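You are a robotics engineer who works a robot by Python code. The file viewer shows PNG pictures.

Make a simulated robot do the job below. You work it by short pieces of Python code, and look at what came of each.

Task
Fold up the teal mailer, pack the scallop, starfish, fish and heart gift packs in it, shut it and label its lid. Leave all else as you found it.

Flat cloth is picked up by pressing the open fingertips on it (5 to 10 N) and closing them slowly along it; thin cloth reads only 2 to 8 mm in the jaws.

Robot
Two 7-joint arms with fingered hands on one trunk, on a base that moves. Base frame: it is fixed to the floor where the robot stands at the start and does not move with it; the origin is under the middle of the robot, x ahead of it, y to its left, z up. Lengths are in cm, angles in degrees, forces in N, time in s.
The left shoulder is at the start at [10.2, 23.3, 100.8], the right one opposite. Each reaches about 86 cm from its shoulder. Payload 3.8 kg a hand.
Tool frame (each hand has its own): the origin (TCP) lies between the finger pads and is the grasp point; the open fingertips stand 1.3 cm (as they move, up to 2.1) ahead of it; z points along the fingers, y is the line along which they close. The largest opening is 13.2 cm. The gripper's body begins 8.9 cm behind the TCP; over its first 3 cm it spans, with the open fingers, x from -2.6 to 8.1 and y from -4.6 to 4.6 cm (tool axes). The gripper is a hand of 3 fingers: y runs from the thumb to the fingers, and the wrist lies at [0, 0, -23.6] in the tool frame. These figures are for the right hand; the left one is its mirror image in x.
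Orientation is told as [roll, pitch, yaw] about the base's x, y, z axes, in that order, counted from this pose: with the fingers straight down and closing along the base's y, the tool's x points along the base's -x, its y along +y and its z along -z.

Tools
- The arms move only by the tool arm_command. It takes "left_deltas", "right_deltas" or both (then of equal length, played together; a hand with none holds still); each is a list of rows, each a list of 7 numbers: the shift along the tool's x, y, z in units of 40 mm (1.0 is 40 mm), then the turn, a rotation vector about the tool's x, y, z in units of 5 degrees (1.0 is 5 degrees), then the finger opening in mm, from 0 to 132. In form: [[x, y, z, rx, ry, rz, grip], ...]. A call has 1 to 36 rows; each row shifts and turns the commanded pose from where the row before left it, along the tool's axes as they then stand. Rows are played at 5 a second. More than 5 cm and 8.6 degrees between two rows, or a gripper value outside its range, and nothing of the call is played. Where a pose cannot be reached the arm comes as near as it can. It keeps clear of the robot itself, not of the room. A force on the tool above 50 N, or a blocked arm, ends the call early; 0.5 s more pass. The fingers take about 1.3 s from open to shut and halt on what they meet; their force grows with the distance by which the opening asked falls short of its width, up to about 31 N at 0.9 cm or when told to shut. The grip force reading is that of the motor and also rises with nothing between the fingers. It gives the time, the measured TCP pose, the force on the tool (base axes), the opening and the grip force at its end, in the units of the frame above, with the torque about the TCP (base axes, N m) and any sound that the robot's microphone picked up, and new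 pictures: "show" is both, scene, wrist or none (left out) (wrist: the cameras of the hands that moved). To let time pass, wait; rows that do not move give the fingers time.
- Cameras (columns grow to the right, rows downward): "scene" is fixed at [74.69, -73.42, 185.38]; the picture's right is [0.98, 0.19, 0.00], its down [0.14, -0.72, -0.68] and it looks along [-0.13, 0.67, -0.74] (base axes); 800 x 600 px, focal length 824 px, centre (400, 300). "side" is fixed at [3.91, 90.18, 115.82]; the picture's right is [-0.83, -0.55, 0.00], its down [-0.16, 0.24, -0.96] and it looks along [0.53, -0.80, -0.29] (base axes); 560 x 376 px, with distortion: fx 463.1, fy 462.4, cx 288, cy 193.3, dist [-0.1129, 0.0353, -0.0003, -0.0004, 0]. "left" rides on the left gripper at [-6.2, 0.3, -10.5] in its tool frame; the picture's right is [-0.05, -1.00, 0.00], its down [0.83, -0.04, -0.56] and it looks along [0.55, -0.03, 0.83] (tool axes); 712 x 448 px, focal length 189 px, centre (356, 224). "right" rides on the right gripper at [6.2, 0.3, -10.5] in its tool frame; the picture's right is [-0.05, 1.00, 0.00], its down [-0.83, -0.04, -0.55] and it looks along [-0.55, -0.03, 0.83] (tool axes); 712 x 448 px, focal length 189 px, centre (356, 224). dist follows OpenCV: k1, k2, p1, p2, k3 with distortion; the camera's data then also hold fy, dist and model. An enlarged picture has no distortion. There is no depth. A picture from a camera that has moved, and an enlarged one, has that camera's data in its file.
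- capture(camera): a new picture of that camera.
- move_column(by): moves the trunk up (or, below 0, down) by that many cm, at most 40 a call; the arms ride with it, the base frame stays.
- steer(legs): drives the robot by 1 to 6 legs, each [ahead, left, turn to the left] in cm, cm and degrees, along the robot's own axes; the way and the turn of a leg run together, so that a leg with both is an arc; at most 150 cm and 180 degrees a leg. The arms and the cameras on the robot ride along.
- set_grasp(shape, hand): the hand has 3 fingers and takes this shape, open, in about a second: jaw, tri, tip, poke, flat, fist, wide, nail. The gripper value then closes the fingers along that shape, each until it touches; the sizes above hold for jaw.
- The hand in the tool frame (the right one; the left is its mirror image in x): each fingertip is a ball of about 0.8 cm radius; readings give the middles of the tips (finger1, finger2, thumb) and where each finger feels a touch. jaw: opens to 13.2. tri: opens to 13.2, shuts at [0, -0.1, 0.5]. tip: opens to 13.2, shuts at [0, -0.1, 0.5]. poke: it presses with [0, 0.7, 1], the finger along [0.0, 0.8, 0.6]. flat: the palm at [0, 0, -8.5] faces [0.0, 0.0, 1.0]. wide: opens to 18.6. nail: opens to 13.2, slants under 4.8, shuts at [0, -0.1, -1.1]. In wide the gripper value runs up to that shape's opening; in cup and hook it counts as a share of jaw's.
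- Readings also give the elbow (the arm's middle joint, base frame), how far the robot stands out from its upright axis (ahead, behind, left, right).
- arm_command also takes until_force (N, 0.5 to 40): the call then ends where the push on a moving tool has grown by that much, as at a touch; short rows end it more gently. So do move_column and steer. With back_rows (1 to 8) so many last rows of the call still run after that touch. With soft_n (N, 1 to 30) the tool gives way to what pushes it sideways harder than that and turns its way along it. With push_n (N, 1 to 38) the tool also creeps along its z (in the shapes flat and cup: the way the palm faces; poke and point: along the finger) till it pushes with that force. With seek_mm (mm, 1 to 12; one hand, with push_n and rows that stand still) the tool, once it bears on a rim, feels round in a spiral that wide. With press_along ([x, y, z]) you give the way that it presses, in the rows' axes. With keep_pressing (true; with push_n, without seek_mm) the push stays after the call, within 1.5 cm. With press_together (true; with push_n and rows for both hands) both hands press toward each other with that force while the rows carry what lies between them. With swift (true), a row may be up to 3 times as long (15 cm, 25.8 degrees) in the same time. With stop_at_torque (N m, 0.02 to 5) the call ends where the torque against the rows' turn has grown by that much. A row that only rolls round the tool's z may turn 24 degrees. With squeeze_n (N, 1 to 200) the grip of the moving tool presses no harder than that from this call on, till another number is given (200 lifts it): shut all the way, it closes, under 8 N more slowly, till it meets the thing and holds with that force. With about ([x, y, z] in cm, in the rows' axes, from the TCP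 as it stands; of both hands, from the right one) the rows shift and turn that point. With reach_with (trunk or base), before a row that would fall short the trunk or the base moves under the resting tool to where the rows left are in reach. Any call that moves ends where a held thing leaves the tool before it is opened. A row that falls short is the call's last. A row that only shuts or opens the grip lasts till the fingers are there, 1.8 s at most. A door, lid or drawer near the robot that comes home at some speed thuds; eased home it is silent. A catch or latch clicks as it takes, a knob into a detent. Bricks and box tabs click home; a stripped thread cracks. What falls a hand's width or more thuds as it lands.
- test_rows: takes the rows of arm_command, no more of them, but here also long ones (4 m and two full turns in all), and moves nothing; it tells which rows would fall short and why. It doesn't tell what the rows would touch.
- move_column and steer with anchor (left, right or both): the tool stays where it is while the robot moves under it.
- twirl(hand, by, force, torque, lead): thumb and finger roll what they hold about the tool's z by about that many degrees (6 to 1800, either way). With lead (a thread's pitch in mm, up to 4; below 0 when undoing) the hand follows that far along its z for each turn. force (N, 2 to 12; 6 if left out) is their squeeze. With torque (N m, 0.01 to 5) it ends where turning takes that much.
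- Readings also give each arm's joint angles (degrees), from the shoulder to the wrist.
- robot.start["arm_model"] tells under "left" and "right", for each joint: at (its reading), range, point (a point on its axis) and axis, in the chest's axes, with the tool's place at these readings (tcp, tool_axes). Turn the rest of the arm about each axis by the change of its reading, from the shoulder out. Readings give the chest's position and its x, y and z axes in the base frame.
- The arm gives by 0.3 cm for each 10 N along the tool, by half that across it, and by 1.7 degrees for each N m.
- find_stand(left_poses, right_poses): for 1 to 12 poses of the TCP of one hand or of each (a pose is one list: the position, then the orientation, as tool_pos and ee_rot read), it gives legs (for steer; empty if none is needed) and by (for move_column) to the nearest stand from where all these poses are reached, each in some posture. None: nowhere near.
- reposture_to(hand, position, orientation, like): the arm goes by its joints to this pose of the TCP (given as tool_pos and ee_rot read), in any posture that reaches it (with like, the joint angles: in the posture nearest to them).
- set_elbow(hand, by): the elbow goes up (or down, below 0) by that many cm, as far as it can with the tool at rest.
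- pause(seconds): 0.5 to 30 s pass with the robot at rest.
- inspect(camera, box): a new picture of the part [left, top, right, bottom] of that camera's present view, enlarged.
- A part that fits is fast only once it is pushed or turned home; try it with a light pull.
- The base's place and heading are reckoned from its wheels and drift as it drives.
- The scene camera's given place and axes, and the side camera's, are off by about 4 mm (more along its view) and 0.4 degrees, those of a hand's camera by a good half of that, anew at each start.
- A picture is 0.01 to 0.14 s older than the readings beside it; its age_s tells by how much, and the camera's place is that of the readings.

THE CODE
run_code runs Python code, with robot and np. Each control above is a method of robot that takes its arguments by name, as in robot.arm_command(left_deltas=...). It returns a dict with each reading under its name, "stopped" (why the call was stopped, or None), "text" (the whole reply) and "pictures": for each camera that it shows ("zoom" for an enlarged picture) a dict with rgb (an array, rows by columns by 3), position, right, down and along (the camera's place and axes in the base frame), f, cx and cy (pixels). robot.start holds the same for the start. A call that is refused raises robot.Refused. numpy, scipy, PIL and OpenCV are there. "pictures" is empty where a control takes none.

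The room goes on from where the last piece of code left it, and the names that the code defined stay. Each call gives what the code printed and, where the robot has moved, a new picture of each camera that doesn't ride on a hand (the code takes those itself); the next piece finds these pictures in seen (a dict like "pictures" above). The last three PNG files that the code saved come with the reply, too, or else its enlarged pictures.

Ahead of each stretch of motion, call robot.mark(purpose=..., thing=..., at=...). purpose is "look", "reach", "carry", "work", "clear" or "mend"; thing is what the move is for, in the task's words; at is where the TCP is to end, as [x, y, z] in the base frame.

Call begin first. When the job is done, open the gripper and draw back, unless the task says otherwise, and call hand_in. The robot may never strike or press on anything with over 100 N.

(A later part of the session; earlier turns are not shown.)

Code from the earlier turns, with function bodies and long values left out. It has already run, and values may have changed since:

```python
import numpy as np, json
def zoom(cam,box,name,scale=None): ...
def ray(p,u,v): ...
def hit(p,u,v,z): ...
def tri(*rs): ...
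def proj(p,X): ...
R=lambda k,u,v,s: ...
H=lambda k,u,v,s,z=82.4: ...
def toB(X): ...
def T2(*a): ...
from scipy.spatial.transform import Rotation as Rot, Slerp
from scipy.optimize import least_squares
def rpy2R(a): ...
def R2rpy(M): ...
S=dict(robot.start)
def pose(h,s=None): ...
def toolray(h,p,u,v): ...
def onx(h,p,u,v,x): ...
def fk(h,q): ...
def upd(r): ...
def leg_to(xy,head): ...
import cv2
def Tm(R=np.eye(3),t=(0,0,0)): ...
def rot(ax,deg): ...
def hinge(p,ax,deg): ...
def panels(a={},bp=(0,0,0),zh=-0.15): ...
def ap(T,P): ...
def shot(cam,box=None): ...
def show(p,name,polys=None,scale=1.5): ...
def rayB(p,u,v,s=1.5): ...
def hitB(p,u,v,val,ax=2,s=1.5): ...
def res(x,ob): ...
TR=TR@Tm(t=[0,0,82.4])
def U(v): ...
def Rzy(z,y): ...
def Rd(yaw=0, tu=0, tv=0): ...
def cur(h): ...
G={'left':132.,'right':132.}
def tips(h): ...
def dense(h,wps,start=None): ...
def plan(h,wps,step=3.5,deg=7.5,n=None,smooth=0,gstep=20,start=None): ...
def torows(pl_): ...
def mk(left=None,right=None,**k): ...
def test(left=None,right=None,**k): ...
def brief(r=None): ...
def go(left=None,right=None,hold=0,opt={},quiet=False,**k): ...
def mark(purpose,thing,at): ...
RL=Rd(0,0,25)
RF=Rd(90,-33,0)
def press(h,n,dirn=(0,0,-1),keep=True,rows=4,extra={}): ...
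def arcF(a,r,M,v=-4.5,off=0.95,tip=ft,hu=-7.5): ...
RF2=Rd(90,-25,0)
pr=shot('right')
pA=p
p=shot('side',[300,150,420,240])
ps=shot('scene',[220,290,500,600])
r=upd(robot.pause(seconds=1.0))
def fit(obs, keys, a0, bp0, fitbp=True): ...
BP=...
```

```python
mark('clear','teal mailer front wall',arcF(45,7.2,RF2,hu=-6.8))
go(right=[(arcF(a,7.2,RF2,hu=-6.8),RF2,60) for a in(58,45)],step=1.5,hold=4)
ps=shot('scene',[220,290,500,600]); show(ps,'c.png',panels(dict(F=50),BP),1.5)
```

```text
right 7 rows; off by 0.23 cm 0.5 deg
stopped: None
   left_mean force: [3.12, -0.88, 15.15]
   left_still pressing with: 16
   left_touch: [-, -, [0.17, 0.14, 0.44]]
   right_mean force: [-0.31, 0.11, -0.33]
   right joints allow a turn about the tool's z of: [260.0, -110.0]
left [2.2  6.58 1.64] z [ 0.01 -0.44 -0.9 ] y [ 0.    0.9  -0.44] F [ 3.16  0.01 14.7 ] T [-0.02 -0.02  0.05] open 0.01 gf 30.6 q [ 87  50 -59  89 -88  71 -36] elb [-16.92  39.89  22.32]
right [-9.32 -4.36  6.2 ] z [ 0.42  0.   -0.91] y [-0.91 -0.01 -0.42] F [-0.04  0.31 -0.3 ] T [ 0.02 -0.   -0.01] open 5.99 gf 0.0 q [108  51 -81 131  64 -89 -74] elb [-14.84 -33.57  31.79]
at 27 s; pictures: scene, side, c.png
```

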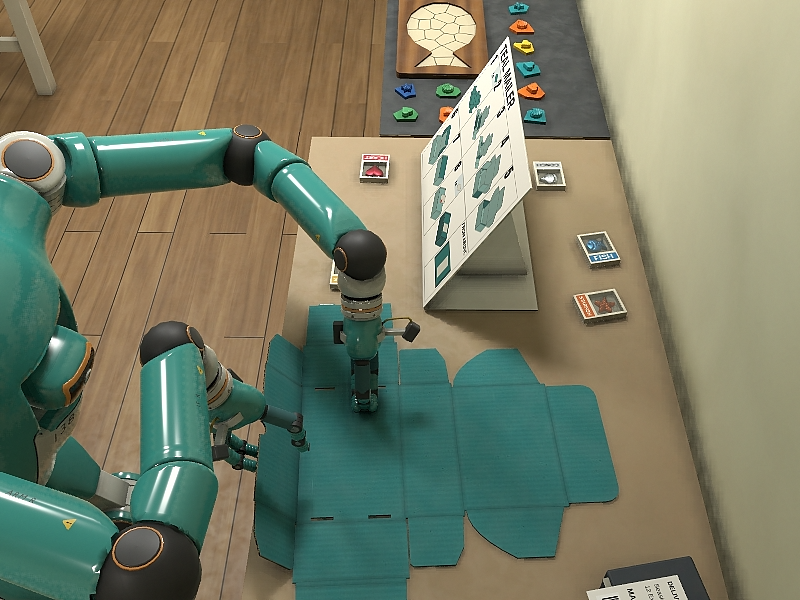

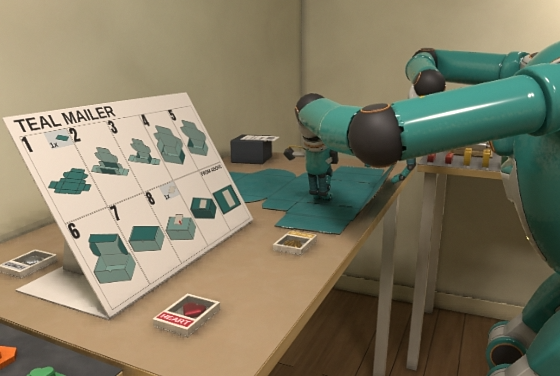

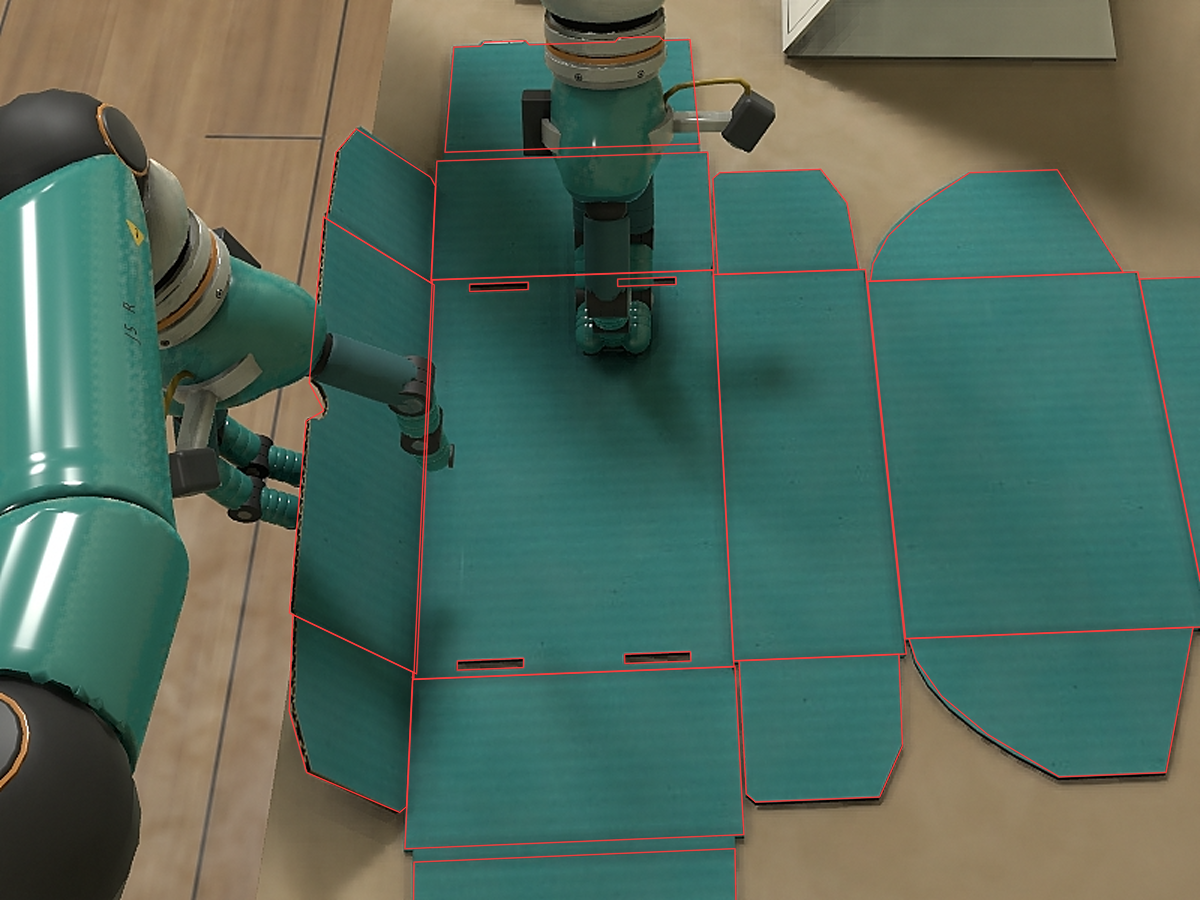

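```python
RF3=Rd(90,-18,0)
mark('work','teal mailer front wall',arcF(148,6.2,RF3,hu=-6.65))
w=[(arcF(a,r,M,hu=-6.65),M,60) for a,r,M in[(55,6.8,RF2),(70,6.6,RF2),(85,6.5,RF2),(100,6.4,RF2),(115,6.4,Rd(90,-23,0)),(128,6.3,Rd(90,-21,0)),(139,6.3,Rd(90,-19,0)),(148,6.2,RF3)]]
go(right=w,step=1.2,hold=3)
print(tips('right'))
for k in range(2):
    r=upd(robot.pause(seconds=2)); print(TR[:3,:3].T@S['right_mean force'],TR[:3,:3].T@S['left_mean force'])
p=shot('side',[300,150,420,240]); show(p,'a.png',panels(dict(F=148),(0.25,-0.72,2.56)),2)
ps=shot('scene',[220,290,500,600]); show(ps,'c.png',panels(dict(F=148),BP),1.5)
```

```text
right 14 rows; off by 1.08 cm 1.0 deg
stopped: None
   left_mean force: [5.37, 1.13, 15.77]
   left_still pressing with: 16
   left_touch: [-, -, [0.17, 0.17, 0.48]]
   right_mean force: [-10.2, -4.62, 14.55]
   right_touch: [[0.72, 3.87, 1.35], [-1.61, 3.96, 1.4], -]
   right joints allow a turn about the tool's z of: [290.0, -70.0]
left [2.2  6.64 1.64] z [ 0.02 -0.43 -0.9 ] y [-0.    0.9  -0.43] F [ 5.41  0.6  16.7 ] T [-0.02  0.04  0.03] open 0.01 gf 31.0 q [ 87  49 -59  89 -88  71 -36] elb [-17.05  39.99  22.42]
right [ 1.15 -4.45  6.64] z [ 0.29  0.01 -0.96] y [-0.96 -0.01 -0.29] F [-10.75  -3.55  16.4 ] T [0.07 0.83 0.26] open 6.04 gf 0.0 q [ 107   50  -78  104   75  -81 -100] elb [-14.34 -32.92  31.54]
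[[-2.4  -5.71  5.07]
 [-2.55 -3.3   5.03]
 [ 4.99 -4.4   7.37]]
[-11.71  -3.39  15.17] [ 5.44 -0.29 15.45]
[-12.61  -3.2   14.08] [ 5.57 -0.35 15.16]
at 34 s; pictures: scene, side, a.png, c.png
```

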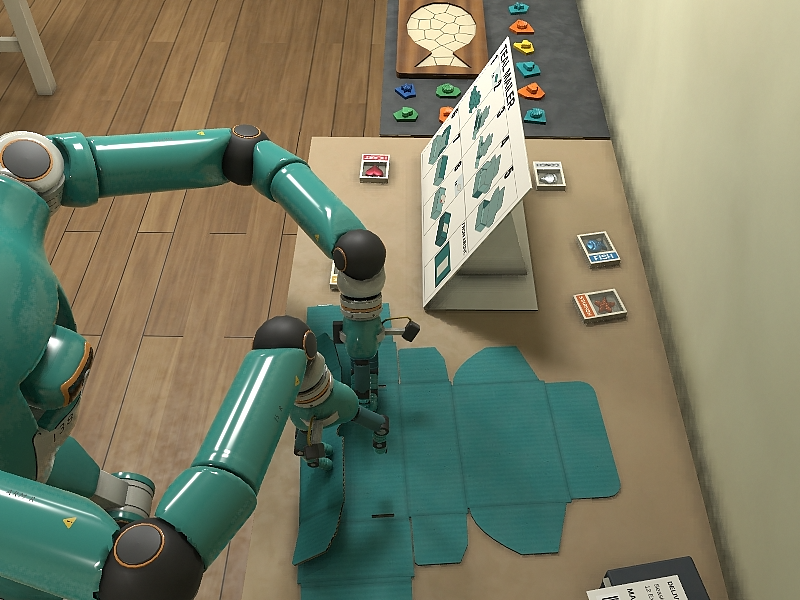

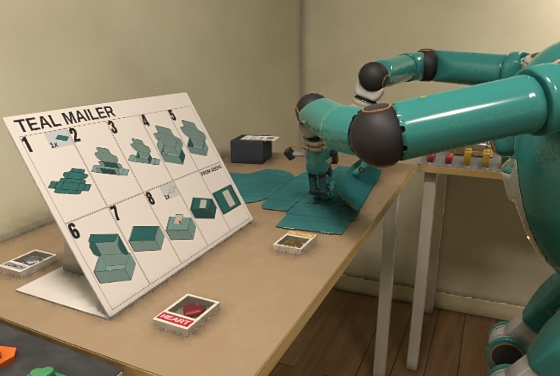

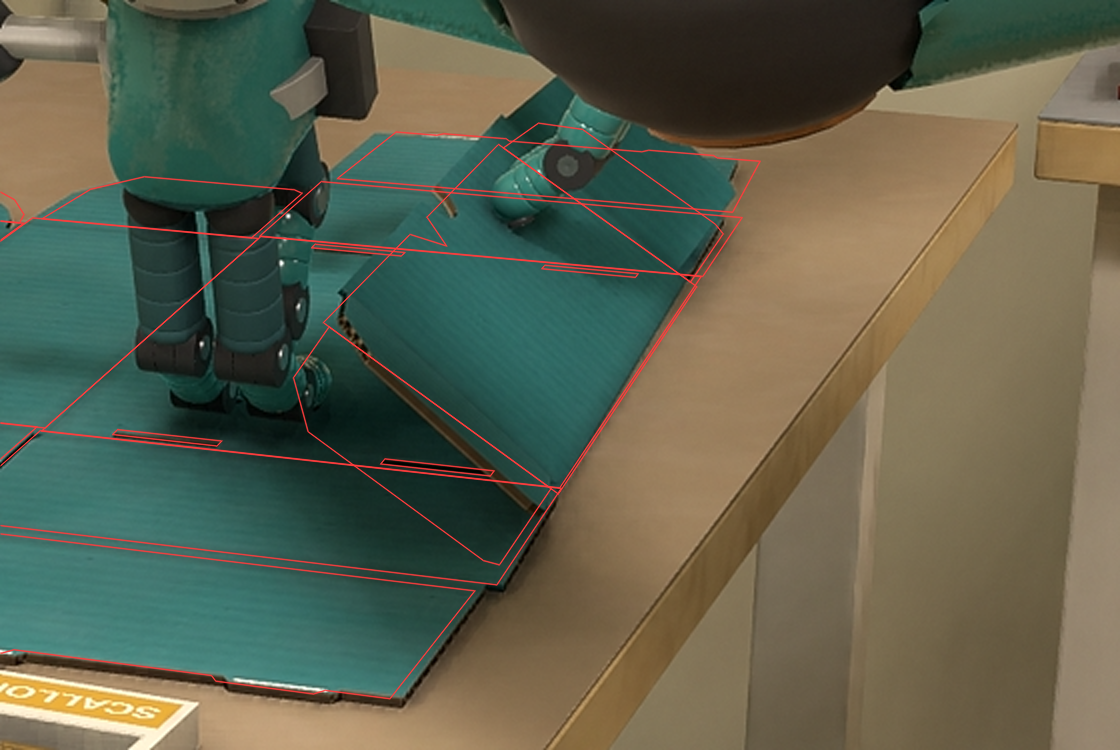

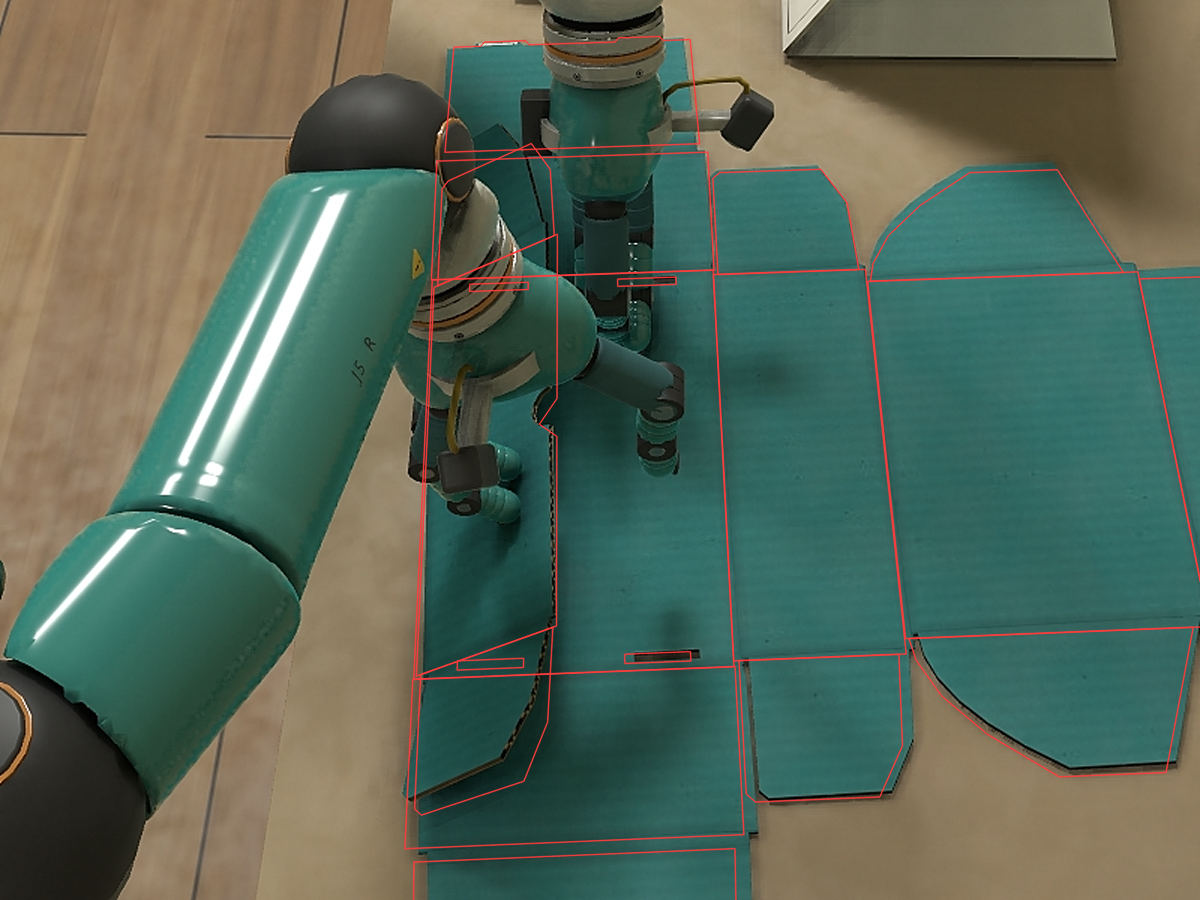

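```python
pC=p; psC=ps
mark('clear','teal mailer front wall',arcF(68,7.2,RF2,hu=-6.4))
w=[(arcF(a,r,M,hu=-6.4),M,60) for a,r,M in[(132,6.3,Rd(90,-20,0)),(118,6.5,Rd(90,-22,0)),(102,6.7,RF2),(85,7.0,RF2),(68,7.2,RF2)]]
go(right=w,step=1.5,hold=4)
p=shot('side',[300,150,420,240]); show(p,'a.png',None,2)
ps=shot('scene',[220,290,500,600]); show(ps,'c.png',None,1.5)
```

```text
right 10 rows; off by 0.98 cm 1.5 deg
stopped: None
   left_mean force: [2.17, 0.33, 16.77]
   left_still pressing with: 16
   left_touch: [-, -, [0.07, 0.2, 0.58]]
   right_mean force: [0.09, -0.02, -0.28]
   right joints allow a turn about the tool's z of: [260.0, -100.0]
left [2.21 6.62 1.63] z [ 0.01 -0.43 -0.9 ] y [-0.    0.9  -0.43] F [ 2.03 -0.59 16.7 ] T [-0.03  0.02  0.01] open 0.01 gf 31.0 q [ 87  50 -59  89 -88  71 -36] elb [-16.78  40.03  22.64]
right [-6.06 -4.31  7.6 ] z [ 0.44 -0.01 -0.9 ] y [-0.9   0.01 -0.44] F [0.56 0.81 0.4 ] T [-0.01  0.02  0.01] open 5.97 gf 0.1 q [109  51 -80 126  65 -88 -78] elb [-14.73 -33.58  32.78]
at 37 s; pictures: scene, side, a.png, c.png
```

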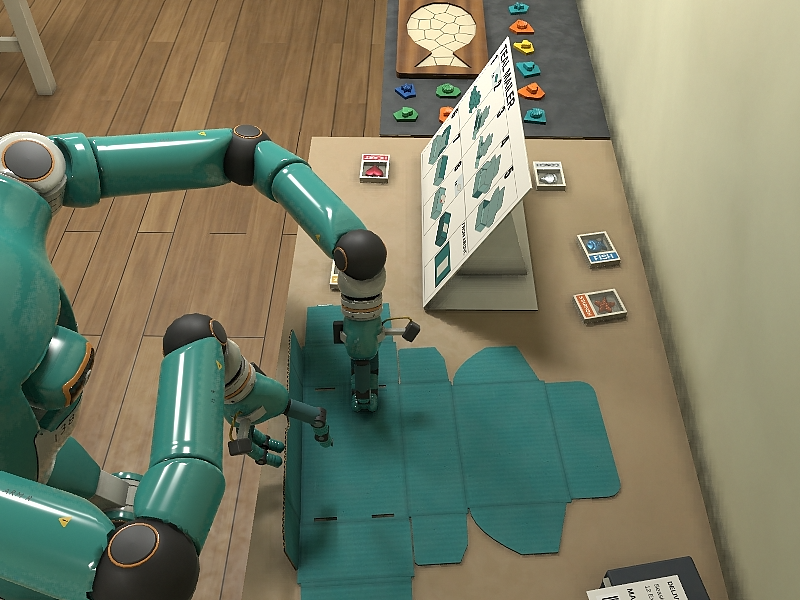

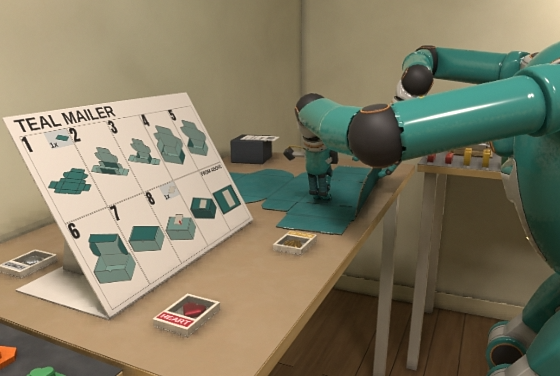

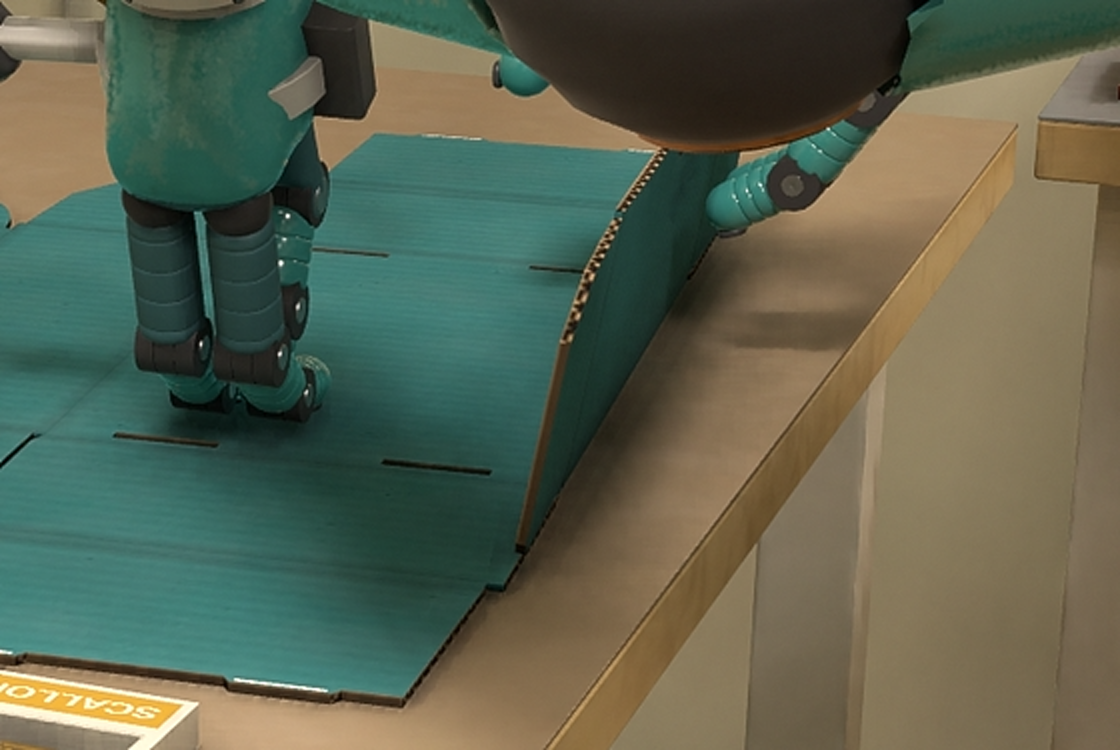

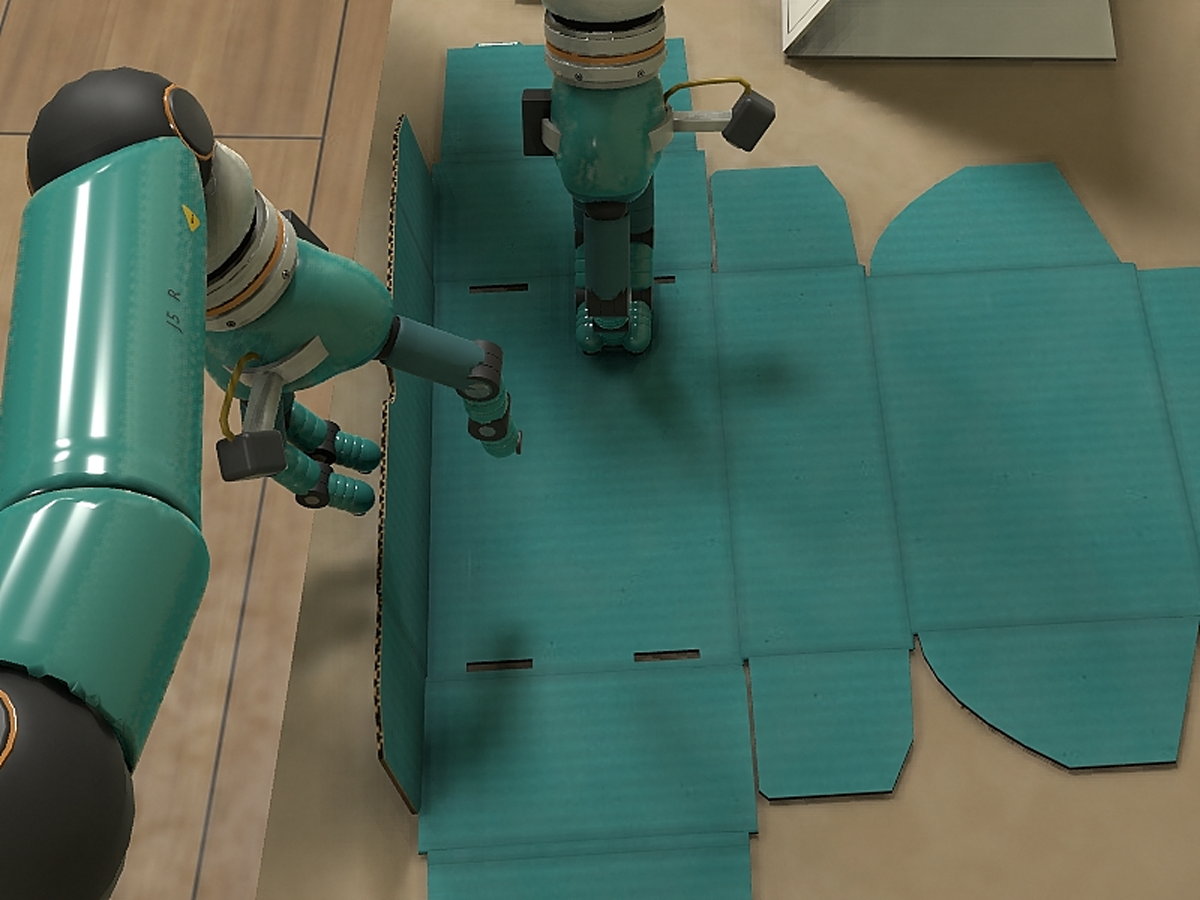

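```python
A,BP=fit([(ps,(419,851),1.5,'Or',1),(ps,(758,832),1.5,'Or',2),(ps,(448,49),1.5,'Il',1),(ps,(684,38),1.5,'Il',10),(ps,(1176,762),1.5,'Dr',5),(ps,(1051,163),1.5,'Dl',5),(ps,(383,756),1.5,'eFr',3),(ps,(403,115),1.5,'eFl',3),(ps,(391,398),1.5,'F',2)],['F','eFl','eFr'],dict(F=80),BP)
fit([(psC,(419,851),1.5,'Or',1),(psC,(758,832),1.5,'Or',2),(psC,(448,49),1.5,'Il',1),(psC,(684,38),1.5,'Il',10),(psC,(502,757),1.5,'eFr',3),(psC,(501,123),1.5,'eFl',3),(psC,(552,628),1.5,'F',1),(psC,(552,426),1.5,'F',2)],['F','eFl','eFr'],dict(F=140),BP)
fit([(p,(404,703),2,'Il',1),(p,(562,343),2,'eFl',3),(p,(373,133),2,'Ir',10),(p,(503,588),2,'Ol',1),(p,(617,212),2,'F',5)],['F','eFl'],dict(F=80),BP)
fit([(pC,(404,703),2,'Il',1),(pC,(368,357),2,'eFl',3),(pC,(373,133),2,'Ir',10),(pC,(503,588),2,'Ol',1),(pC,(338,292),2,'F',5)],['F','eFl'],dict(F=140),BP)
```

```text
bp [ 0.82 -0.18  3.57] {'F': 81.7, 'eFl': -3.2, 'eFr': -2.2} err 0.8
bp [ 0.84 -0.23  3.57] {'F': 142.3, 'eFl': -14.9, 'eFr': -15.3} err 1.5
bp [ 0.47 -0.52  3.75] {'F': 80.9, 'eFl': -1.1} err 1.0
bp [ 0.56 -0.55  3.74] {'F': 140.7, 'eFl': -14.8} err 2.3
at 37 s; pictures: none, as the robot has not moved
```

```python
def onxB(h,p,u,v,x,s):
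    o,d=rayB(p,u,v,s); P,M=cur(h); o=M.T@(o-P); d=M.T@d; return o+d*(x-o[0])/d[0]
print('side',onxB('right',p,793,185,-2.2,2),onxB('right',p,878,103,-2.3,2),'tip',onxB('right',p,731,206,-1.2,2))
print('scene f',onxB('right',ps,315,498,2.2,1.5),'tip',onxB('right',ps,360,497,1.2,1.5),'t',onxB('right',ps,484,386,1.2,1.5),onxB('right',ps,492,432,1.1,1.5))
print(S['right_fingertips'])
pr=shot('right'); show(pr,'b.png',panels(A,BP),2)
pl=shot('left'); show(pl,'a.png',panels(A,BP),2)
```

```text
side [-2.2   5.51 -0.92] [-2.3   6.41 -4.38] tip [-1.2   4.18  0.94]
scene f [ 2.2   4.69 -1.17] tip [1.2  3.7  0.94] t [ 1.2  -6.22 -4.58] [ 1.1  -4.64 -1.14]
[[1.13, 3.81, 0.44], [-1.23, 3.76, 0.52], [-0.03, -3.89, 0.43]]
at 37 s; pictures: b.png, a.png
```

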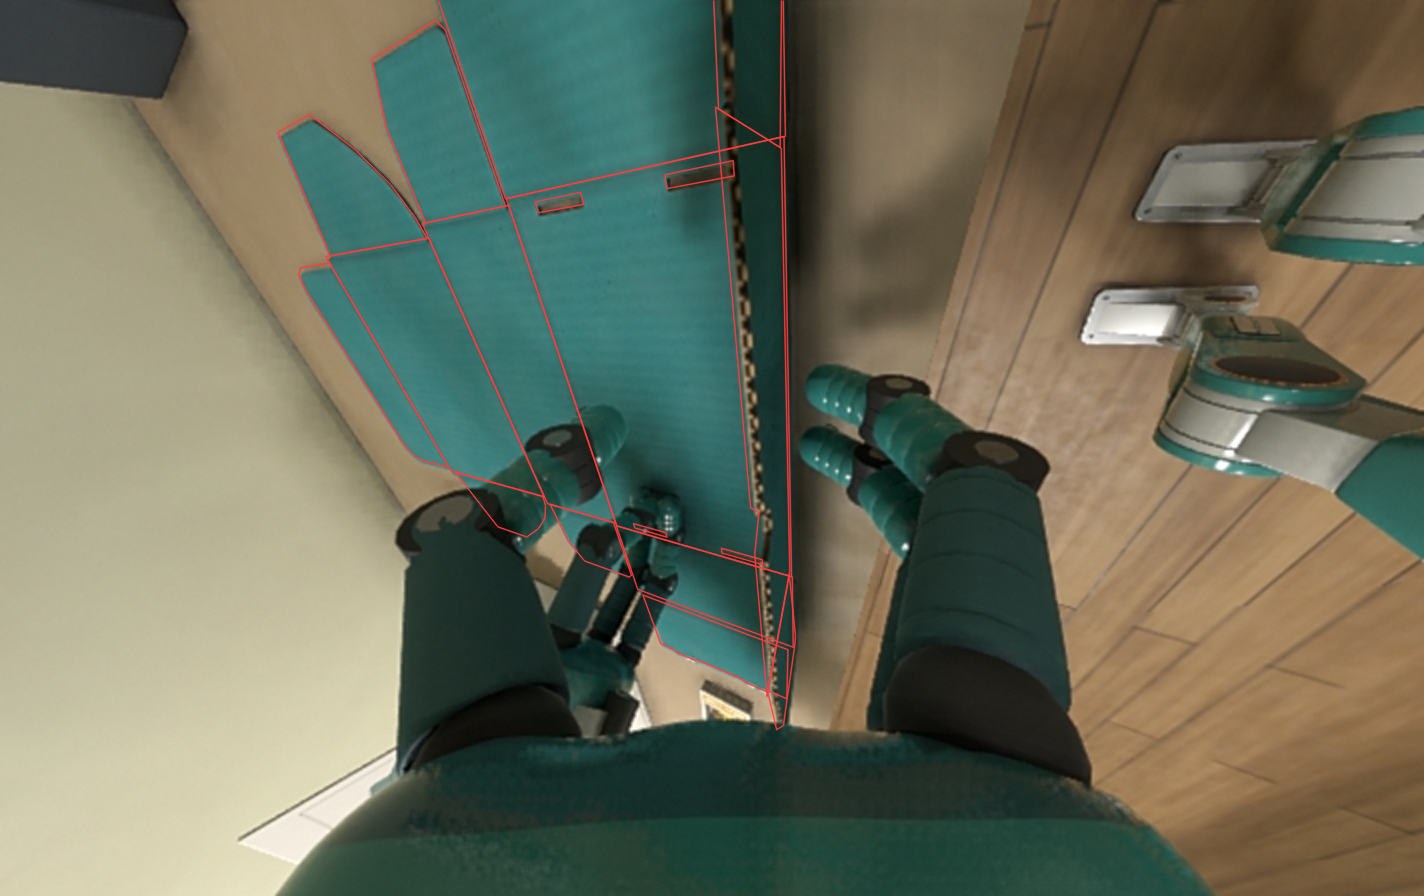

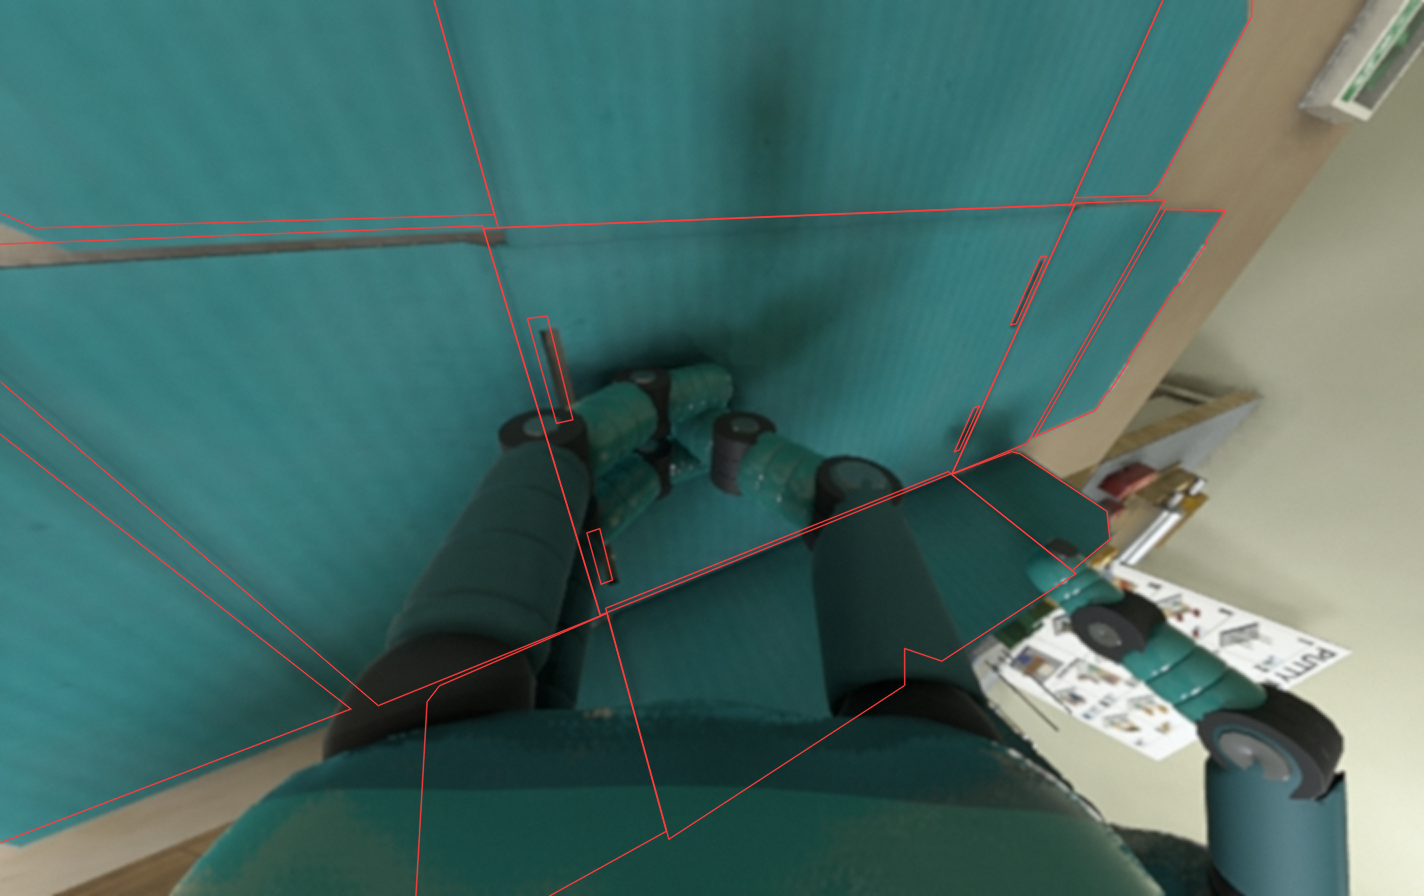

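```python
print([hitB(pr,*q,-0.3,s=2) for q in[(1031,0),(935,360),(835,725)]])
CMD={h:cur(h) for h in('left','right')}
def dense(h,wps,start=None):
    P,M=start or CMD[h]; Ps=[P];Ms=[M];gs=[G[h]]
    for w in wps:
        Ps.append(np.array(w[0],float)); Ms.append(w[1] if w[1] is not None else Ms[-1]); gs.append(w[2] if len(w)>2 and w[2] is not None else gs[-1])
    return np.array(Ps),Ms,np.array(gs,float)
def sync(h):
    P,M=cur(h); F=TR[:3,:3].T@S[h+'_ft_force']; f=M.T@F
    if np.linalg.norm(f)<1.5: f=f*0
    CMD[h]=(P-M@(f*[0.015,0.015,0.03]),M)
def go(left=None,right=None,hold=0,opt={},quiet=False,**k):
    P,rows=mk(left,right,**k)
    for key in rows: rows[key]+=[[0]*6+[rows[key][-1][6]]]*hold
    n=len(list(rows.values())[0]); m=int(np.ceil(n/36)); sz=int(np.ceil(n/m))
    for i in range(0,n,sz):
        r=upd(robot.arm_command(**{a:b[i:i+sz] for a,b in rows.items()},**opt))
        if r['stopped']: break
    for h,p in P.items():
        G[h]=float(p[2][-1]); CMD[h]=(p[0][-1],p[1][-1])
        Pn,Mn=cur(h); e=Pn-p[0][-1]; ea=np.degrees(Rot.from_matrix(Mn.T@p[1][-1]).magnitude())
        if not quiet: print(h,n,'rows; off by',e,'%.1f deg'%ea)
        if r['stopped'] or 'push_n' in opt or 'soft_n' in opt: sync(h)
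    if not quiet: brief(r)
    return r
def test(left=None,right=None,**k):
    k.setdefault('step',6); k.setdefault('deg',12)
    P,rows=mk(left,right,**k); t=robot.test_rows(**rows)['text']; print(len(list(rows.values())[0]),'rows:',[l for l in t.split('\n') if 'fingertips at' not in l])
def BT(bp): return Tm(rot([0,0,1],bp[2]),[bp[0],bp[1],0])
def Bp(bp,X): return ap(BT(bp),X)
def BR(bp,M): return rot([0,0,1],bp[2])@M
BP2=np.array([-8.3,-2.0,-1.0])
pin=np.array([-7.5-6.8*np.cos(np.radians(81.5)),-4.3,-0.15+6.8*np.sin(np.radians(81.5))]); Rp=Rd(90,-8.5,0)
piv=np.array([-3.7,0,-0.3]); Tt=hinge(piv,[0,-1,0],15)
def wingpose(a,bp,r=17,v=13.3,s=1,off=0.95,psi=0,th=0,g=60,rr=0):
    # fingers behind the plank (angle a about the back crease), thumb in front; psi: in-plane lean of the wrist toward the crease; th: wrist out in front of the plank
    a_=np.radians(a); er=np.array([np.cos(a_),0,np.sin(a_)]); n=np.array([-np.sin(a_),0,np.cos(a_)]); e=np.array([0,s,0.])
    w=(e*np.cos(np.radians(psi))-er*np.sin(np.radians(psi)))*np.cos(np.radians(th))+n*np.sin(np.radians(th))
    M=Rzy(-w,-n); c=np.array([7.5,0,-0.15])+r*er+v*e-off*n
    return Bp(bp,c-M@[0,g/20+0.8,0.5]),BR(bp,M),g
W0=wingpose(13,BP2,psi=25,th=28); print(W0, 'wrist',W0[0]-23.6*W0[1][:,2])
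test(right=[(Bp(BP,pin),BR(BP,Rp),0),(Bp(BP2,pin),BR(BP2,Rp)),(Bp(BP2,ap(Tt,pin)),BR(BP2,Tt[:3,:3]@Rp))])
test(left=[((2.2,7.5,6),RL,20),(W0[0]+[-3,8,4],W0[1],60),W0])
```

```text
[array([-12.4 , -14.33,  -0.3 ]), array([-12.39,  -4.56,  -0.3 ]), array([-12.15,  29.05,  -0.3 ])]
(array([15.93,  9.66,  6.37]), array([[-0.89,  0.01,  0.46],
       [-0.41,  0.43, -0.81],
       [-0.2 , -0.9 , -0.37]]), 60) wrist [ 5.19 28.74 15.19]
6 rows: ['right hand would fall short: row 6 (row 6: joint 4 at its end (1 is at the shoulder); short by 0.8 cm and 5.0 degrees; the last pose is in reach with the trunk moved by 5.0 cm; with reach_with the robot looks for a place from which the rows are in reach)']
7 rows: ['every row is in reach']
at 37 s; pictures: scene, side
```

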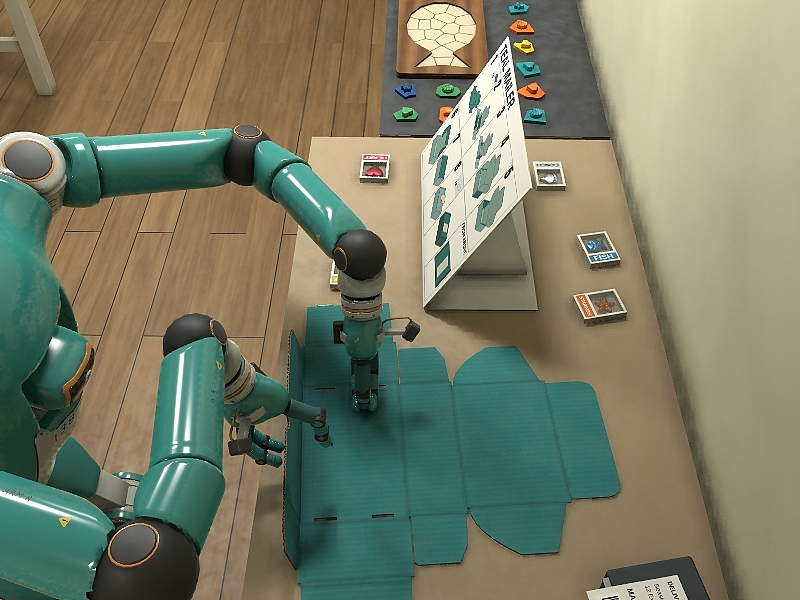

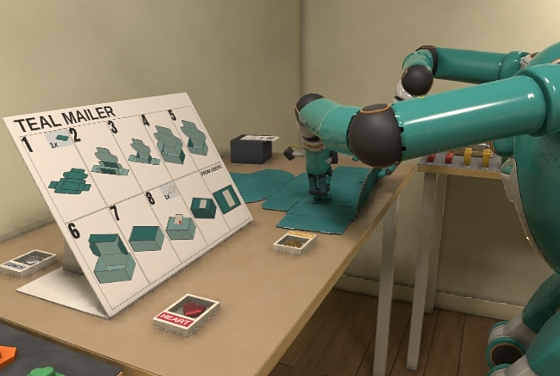

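```python
def hand_spheres(h,P,M,g):
    gi=lambda a:np.interp(g,[0,60,132],a)
    tip=(g/20+0.8,0.5); dip=(gi([2.5,4.95,7.0]),gi([-0.7,-1.5,-1.5])); pip=(gi([4.2,5.8,6.2]),gi([-3.8,-4.7,-4.8])); base=(3.0,-9.8)
    L=[]
    for nm,x,s in(('f1',1.2,1),('f2',-1.2,1),('th',0,-1)):
        J=np.array([tip,dip,pip,base]); rad=[0.8,0.85,1.0,1.1]
        for i,n in enumerate((3,4,5)):
            for t in np.arange(n)/n:
                y,z=J[i]*(1-t)+J[i+1]*t; L.append((x,s*y,z,rad[i]*(1-t)+rad[i+1]*t,nm+('tip' if i==0 and t==0 else 'dmp'[i])))
    for y in(-1.9,0,1.9):
        for z in(-11.5,-14): L.append((0,y,z,2.75,'palm'))
    L+=[(6.5,0.3,-11.2,1.9,'cam'),(4,0.3,-12.5,1,'cam'),(-3.2,1,-14.5,1.5,'conn'),(-3.2,-1,-14.5,1.5,'conn'),(0,0,-17,3.3,'wrist'),(0,0,-20,3.5,'wrist'),(0,0,-23.6,4.3,'wrist')]
    X=np.array([l[:3] for l in L],float); 
    if h=='left': X[:,0]*=-1
    return X@M.T+P,np.array([l[3] for l in L]),[l[4] for l in L]
def polydist(X,Pg):
    n=U(np.sum(np.cross(Pg,np.roll(Pg,-1,0)),0)); d=(X-Pg[0])@n; Q=X-np.outer(d,n)
    e1=U(Pg[1]-Pg[0]); e2=np.cross(n,e1); c=np.stack([(Pg-Pg[0])@e1,(Pg-Pg[0])@e2],1).astype(np.float32)
    out=np.array([max(0,-cv2.pointPolygonTest(c,(float((q-Pg[0])@e1),float((q-Pg[0])@e2)),True)) for q in Q])
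    return np.hypot(d,out)
ENV={'card':np.array([[11.4,26.7,0],[11.8,68.8,0],[26.9,68.8,26.4],[26.45,26.6,26.4]]),
     'cardfoot':np.array([[11.4,26.9,0],[11.8,68.8,0],[31,68.8,0],[30.9,26.9,0]]),
     'table':np.array([[-12.5,-40,-0.3],[50,-40,-0.3],[51,75,-0.3],[-11.8,75,-0.3]]),
     'label':np.array([[29.7,-24.7,7.25],[41,-22.8,7.25],[42.3,-30.2,7.25],[31,-32.1,7.25]]),
     'disp':np.array([[32.4,-21.8,7.1],[43.6,-19.9,7.1],[45.8,-33,7.1],[34.6,-35,7.1]]),
     'star':np.array([[13,-27.5,1.1],[18.6,-27.5,1.1],[18.6,-35.5,1.1],[13,-35.5,1.1]]),
     'scallop':np.array([[-4.4,31.7,1.1],[1,31.6,1.1],[1.3,39.1,1.1],[-4.2,39.3,1.1]])}
def clear(h,ps_,polys={},lim=1.5,env=True):
    X,r,nm=hand_spheres(h,*ps_); out={}
    for n,Pg in {**(ENV if env else {}),**polys}.items():
        if n.startswith('slot'): continue
        d=polydist(X,Pg)-r-(0.15 if n in polys else 0); i=d.argmin()
        if d[i]<lim: out[n]=(round(float(d[i]),1),nm[i])
    return out
def clearpath(h,wps,polys={},lim=1.5,**k):
    Q,Ms,gs=plan(h,wps,step=1.5,deg=6,**k); best={}
    for i in range(len(Q)):
        for n,v in clear(h,(Q[i],Ms[i],gs[i]),polys,lim).items():
            if n not in best or v[0]<best[n][0]: best[n]=(*v,f'{i}/{len(Q)-1}')
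    print(h,best)
BP2=np.array([-8.5,-2.5,-0.4]); piv=np.array([-3.85,0,-0.3]); Tt=hinge(piv,[0,-1,0],15)
pin=np.array([-7.5-6.3*np.cos(np.radians(81.5)),-4.3,-0.15+6.3*np.sin(np.radians(81.5))]); Rp=Rd(90,0,0); up=np.array([0,0,0.5])
wr=[(Bp(BP,pin)+up,BR(BP,Rp),10),(Bp(BP2,pin)+up,BR(BP2,Rp)),(Bp(BP2,ap(Tt,pin))+up,BR(BP2,Rp))]
print(wr); test(right=wr)
Wpre=wingpose(11,BP2,r=15.5,v=19.5,psi=25,th=22); W0=wingpose(11,BP2,psi=25,th=22)
print(clear('left',Wpre,lim=5),clear('left',W0,lim=5))
wl=[((2.2,7.5,6),RL,20),(Wpre[0]+[-1,0,3],Wpre[1],60)]
clearpath('left',wl,lim=4)
test(left=wl+[Wpre,W0])
```

```text
[(array([-7.33, -4.99,  6.58]), array([[ 0.06, -1.  ,  0.  ],
       [-1.  , -0.06,  0.  ],
       [ 0.  ,  0.  , -1.  ]]), 10), (array([-16.96,  -6.74,   6.58]), array([[-0.01, -1.  ,  0.  ],
       [-1.  ,  0.01,  0.  ],
       [ 0.  ,  0.  , -1.  ]])), (array([-18.46,  -6.73,   5.18]), array([[-0.01, -1.  ,  0.  ],
       [-1.  ,  0.01,  0.  ],
       [ 0.  ,  0.  , -1.  ]]))]
5 rows: ['every row is in reach']
{'card': (-0.2, 'cam'), 'cardfoot': (3.6, 'f1p'), 'table': (0.6, 'f2p')} {'card': (2.8, 'cam'), 'table': (0.9, 'f2p')}
left {'table': (0.3, 'f2tip', '0/13'), 'card': (2.2, 'cam', '13/13')}
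7 rows: ['every row is in reach']
at 37 s; pictures: scene, side
```

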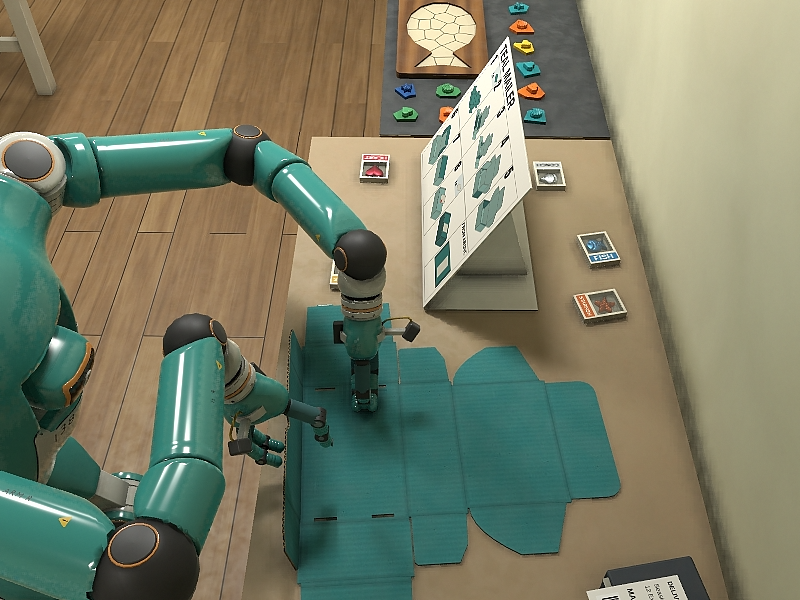

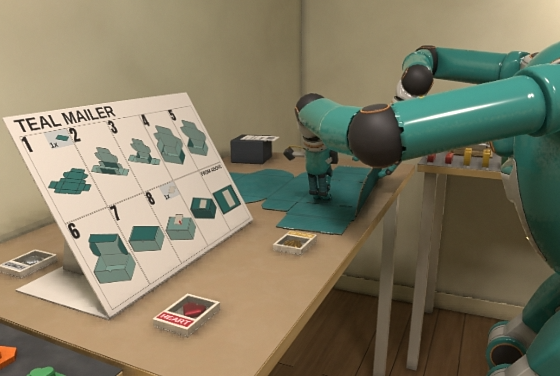

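```python
BP2=np.array([-8.5,-4.0,-0.4])
Wpre=wingpose(11,BP2,r=12.5,v=19.3,psi=33,th=27); W0=wingpose(11,BP2,r=16.5,psi=33,th=27)
print(clear('left',Wpre,lim=6),clear('left',W0,lim=6))
mark('reach','teal mailer front wall',Bp(BP,pin)+up)
go(right=[(Bp(BP,pin)+up,BR(BP,Rp),25),(Bp(BP,pin)+up,BR(BP,Rp),0)],opt=dict(squeeze_n=12),gstep=12,hold=3)
print(tips('right'))
pr=shot('right'); show(pr,'b.png',panels(A,BP),1.5)
```

```text
{'card': (3.6, 'cam'), 'cardfoot': (5.7, 'f1p'), 'table': (0.2, 'f2m')} {'card': (5.1, 'cam'), 'table': (1.0, 'f2m')}
right 9 rows; off by [ 0.05 -0.15 -0.06] 0.4 deg
stopped: None
   left_mean force: [2.3, 0.48, 15.89]
   left_still pressing with: 16
   left_touch: [-, -, [0.14, 0.26, 0.37]]
   right_mean force: [-0.04, -0.11, 0.17]
   right_touch: [[1.12, 0.23, 0.4], [-1.17, 0.24, 0.44], [-0.01, -0.11, 0.43]]
   right joints allow a turn about the tool's z of: [270.0, -70.0]
left [2.21 6.62 1.63] z [ 0.01 -0.43 -0.9 ] y [-0.    0.9  -0.43] F [ 1.68  0.29 16.  ] T [-0.04  0.02  0.  ] open 0.01 gf 31.3 q [ 87  50 -59  89 -88  71 -36] elb [-16.78  40.03  22.64]
right [-7.28 -5.14  6.52] z [ 0.  0. -1.] y [-1.   -0.07 -0.01] F [-0.63 -0.08  0.4 ] T [-0.01 -0.02  0.02] open 0.08 gf 12.0 q [ 107   52  -76  109   92  -86 -103] elb [-15.26 -34.3   31.5 ]
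[[-7.97 -6.41  5.96]
 [-8.09 -4.06  5.99]
 [-6.47 -5.05  6.19]]
at 40 s; pictures: scene, side, b.png
```

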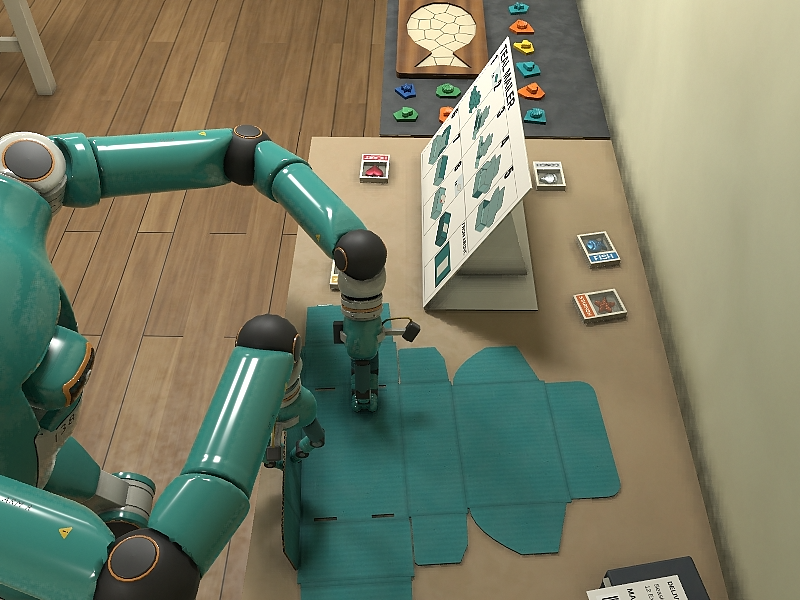

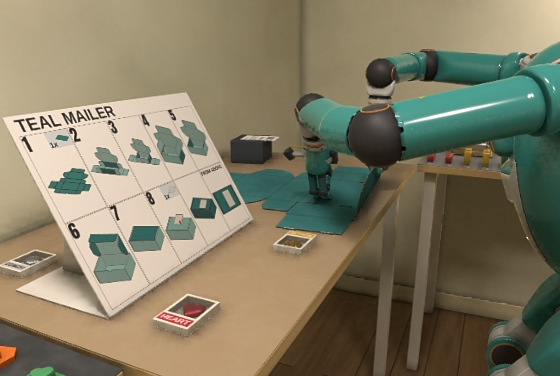

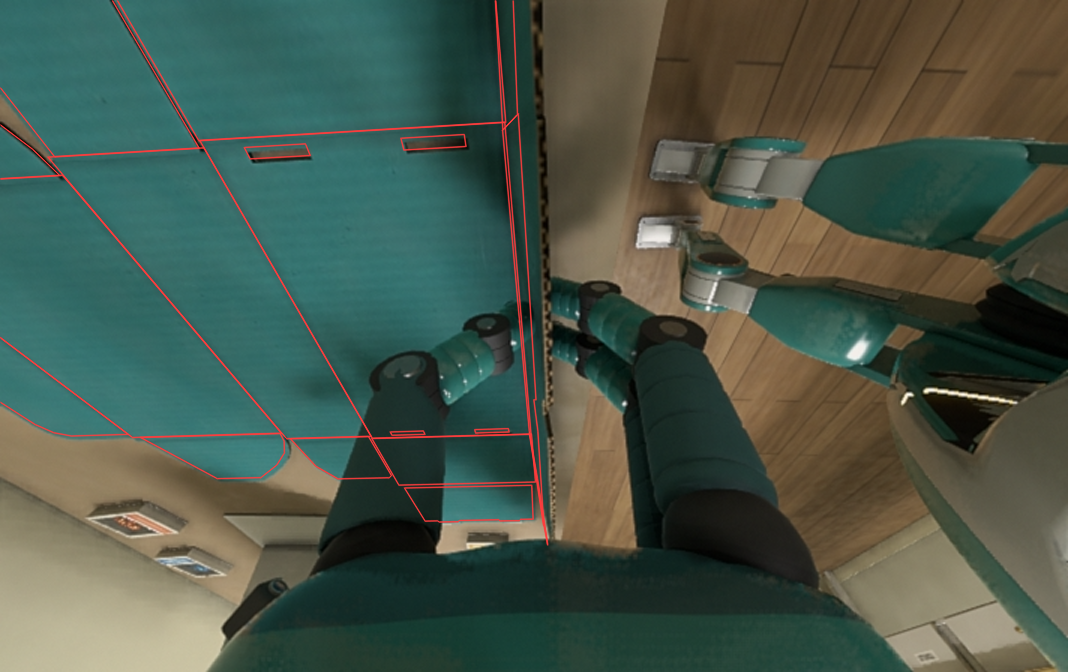

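```python
def go2(left=None,right=None,dl=0,dr=0,kl={},kr={},hold=0,opt={},quiet=False):
    P={}; rows={}
    for h,w,d,k in(('left',left,dl,kl),('right',right,dr,kr)):
        P[h]=plan(h,w,**k); rows[h+'_deltas']=[[0]*6+[G[h]]]*d+torows(P[h])
    n=max(map(len,rows.values()))+hold
    for key in rows: rows[key]=rows[key]+[[0]*6+[rows[key][-1][6]]]*(n-len(rows[key]))
    m=int(np.ceil(n/36)); sz=int(np.ceil(n/m))
    for i in range(0,n,sz):
        r=upd(robot.arm_command(**{a:b[i:i+sz] for a,b in rows.items()},**opt))
        if r['stopped']: break
    for h,p in P.items():
        G[h]=float(p[2][-1]); CMD[h]=(p[0][-1],p[1][-1])
        Pn,Mn=cur(h); print(h,n,'rows; off by',Pn-p[0][-1],'%.1f deg'%np.degrees(Rot.from_matrix(Mn.T@p[1][-1]).magnitude()))
        if r['stopped']: sync(h)
    if not quiet: brief(r)
    return r
sync('left')
Wpre=wingpose(12,BP2,r=12.5,v=20.5,psi=33,th=29)
wl=[((2.2,7.2,5),RL,15),(Wpre[0]+[-1,1,3.5],Wpre[1],60)]
clearpath('left',wl,lim=4)
Tt=hinge(piv,[0,-1,0],16)
wr=[(Bp(BP2,pin)+up,BR(BP2,Rp)),(Bp(BP2,ap(hinge(piv,[0,-1,0],8),pin))+up,BR(BP2,Rp)),(Bp(BP2,ap(Tt,pin))+up,BR(BP2,Rp))]
mark('work','teal mailer',wr[-1][0])
go2(left=wl,right=wr,dr=3,kl=dict(step=2.5,deg=6),kr=dict(step=1.1),hold=3)
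ps=shot('scene',[170,290,600,600]); show(ps,'c.png',None,1.5)
p=shot('side',[230,130,450,260]); show(p,'a.png',None,2)
pl=shot('left'); show(pl,'b.png',None,1.5)
```

```text
left {'table': (-0.1, 'f2tip', '0/12')}
left 18 rows; off by [-0.21  0.29 -0.41] 0.8 deg
right 18 rows; off by [ 0.1  -0.22 -0.12] 0.8 deg
stopped: None
   left_mean force: [0.14, 0.21, -0.01]
   right_mean force: [0.59, -0.02, 2.59]
   right_touch: [[1.07, 0.41, 0.36], [-1.21, 0.39, 0.27], [0.06, -0.23, 0.69]]
   left joints allow a turn about the tool's z of: [130.0, -340.0]
   right joints allow a turn about the tool's z of: [250.0, -90.0]
left [10.36 16.47  8.26] z [ 0.55 -0.74 -0.39] y [-0.07  0.42 -0.91] F [-0.27 -0.36 -0.3 ] T [-0.04 -0.    0.01] open 5.98 gf 0.0 q [ 58  64 -36  98 -81  28 -43] elb [-27.92  49.89  17.49]
right [-18.45  -8.45   4.95] z [ 0.01  0.   -1.  ] y [-1.   -0.   -0.01] F [ 1.75 -0.44  2.9 ] T [ 0.03 -0.09  0.01] open 0.0 gf 12.0 q [103  59 -76 135  88 -84 -81] elb [-16.96 -38.27  31.6 ]
at 44 s; pictures: scene, side, c.png, a.png, b.png
```

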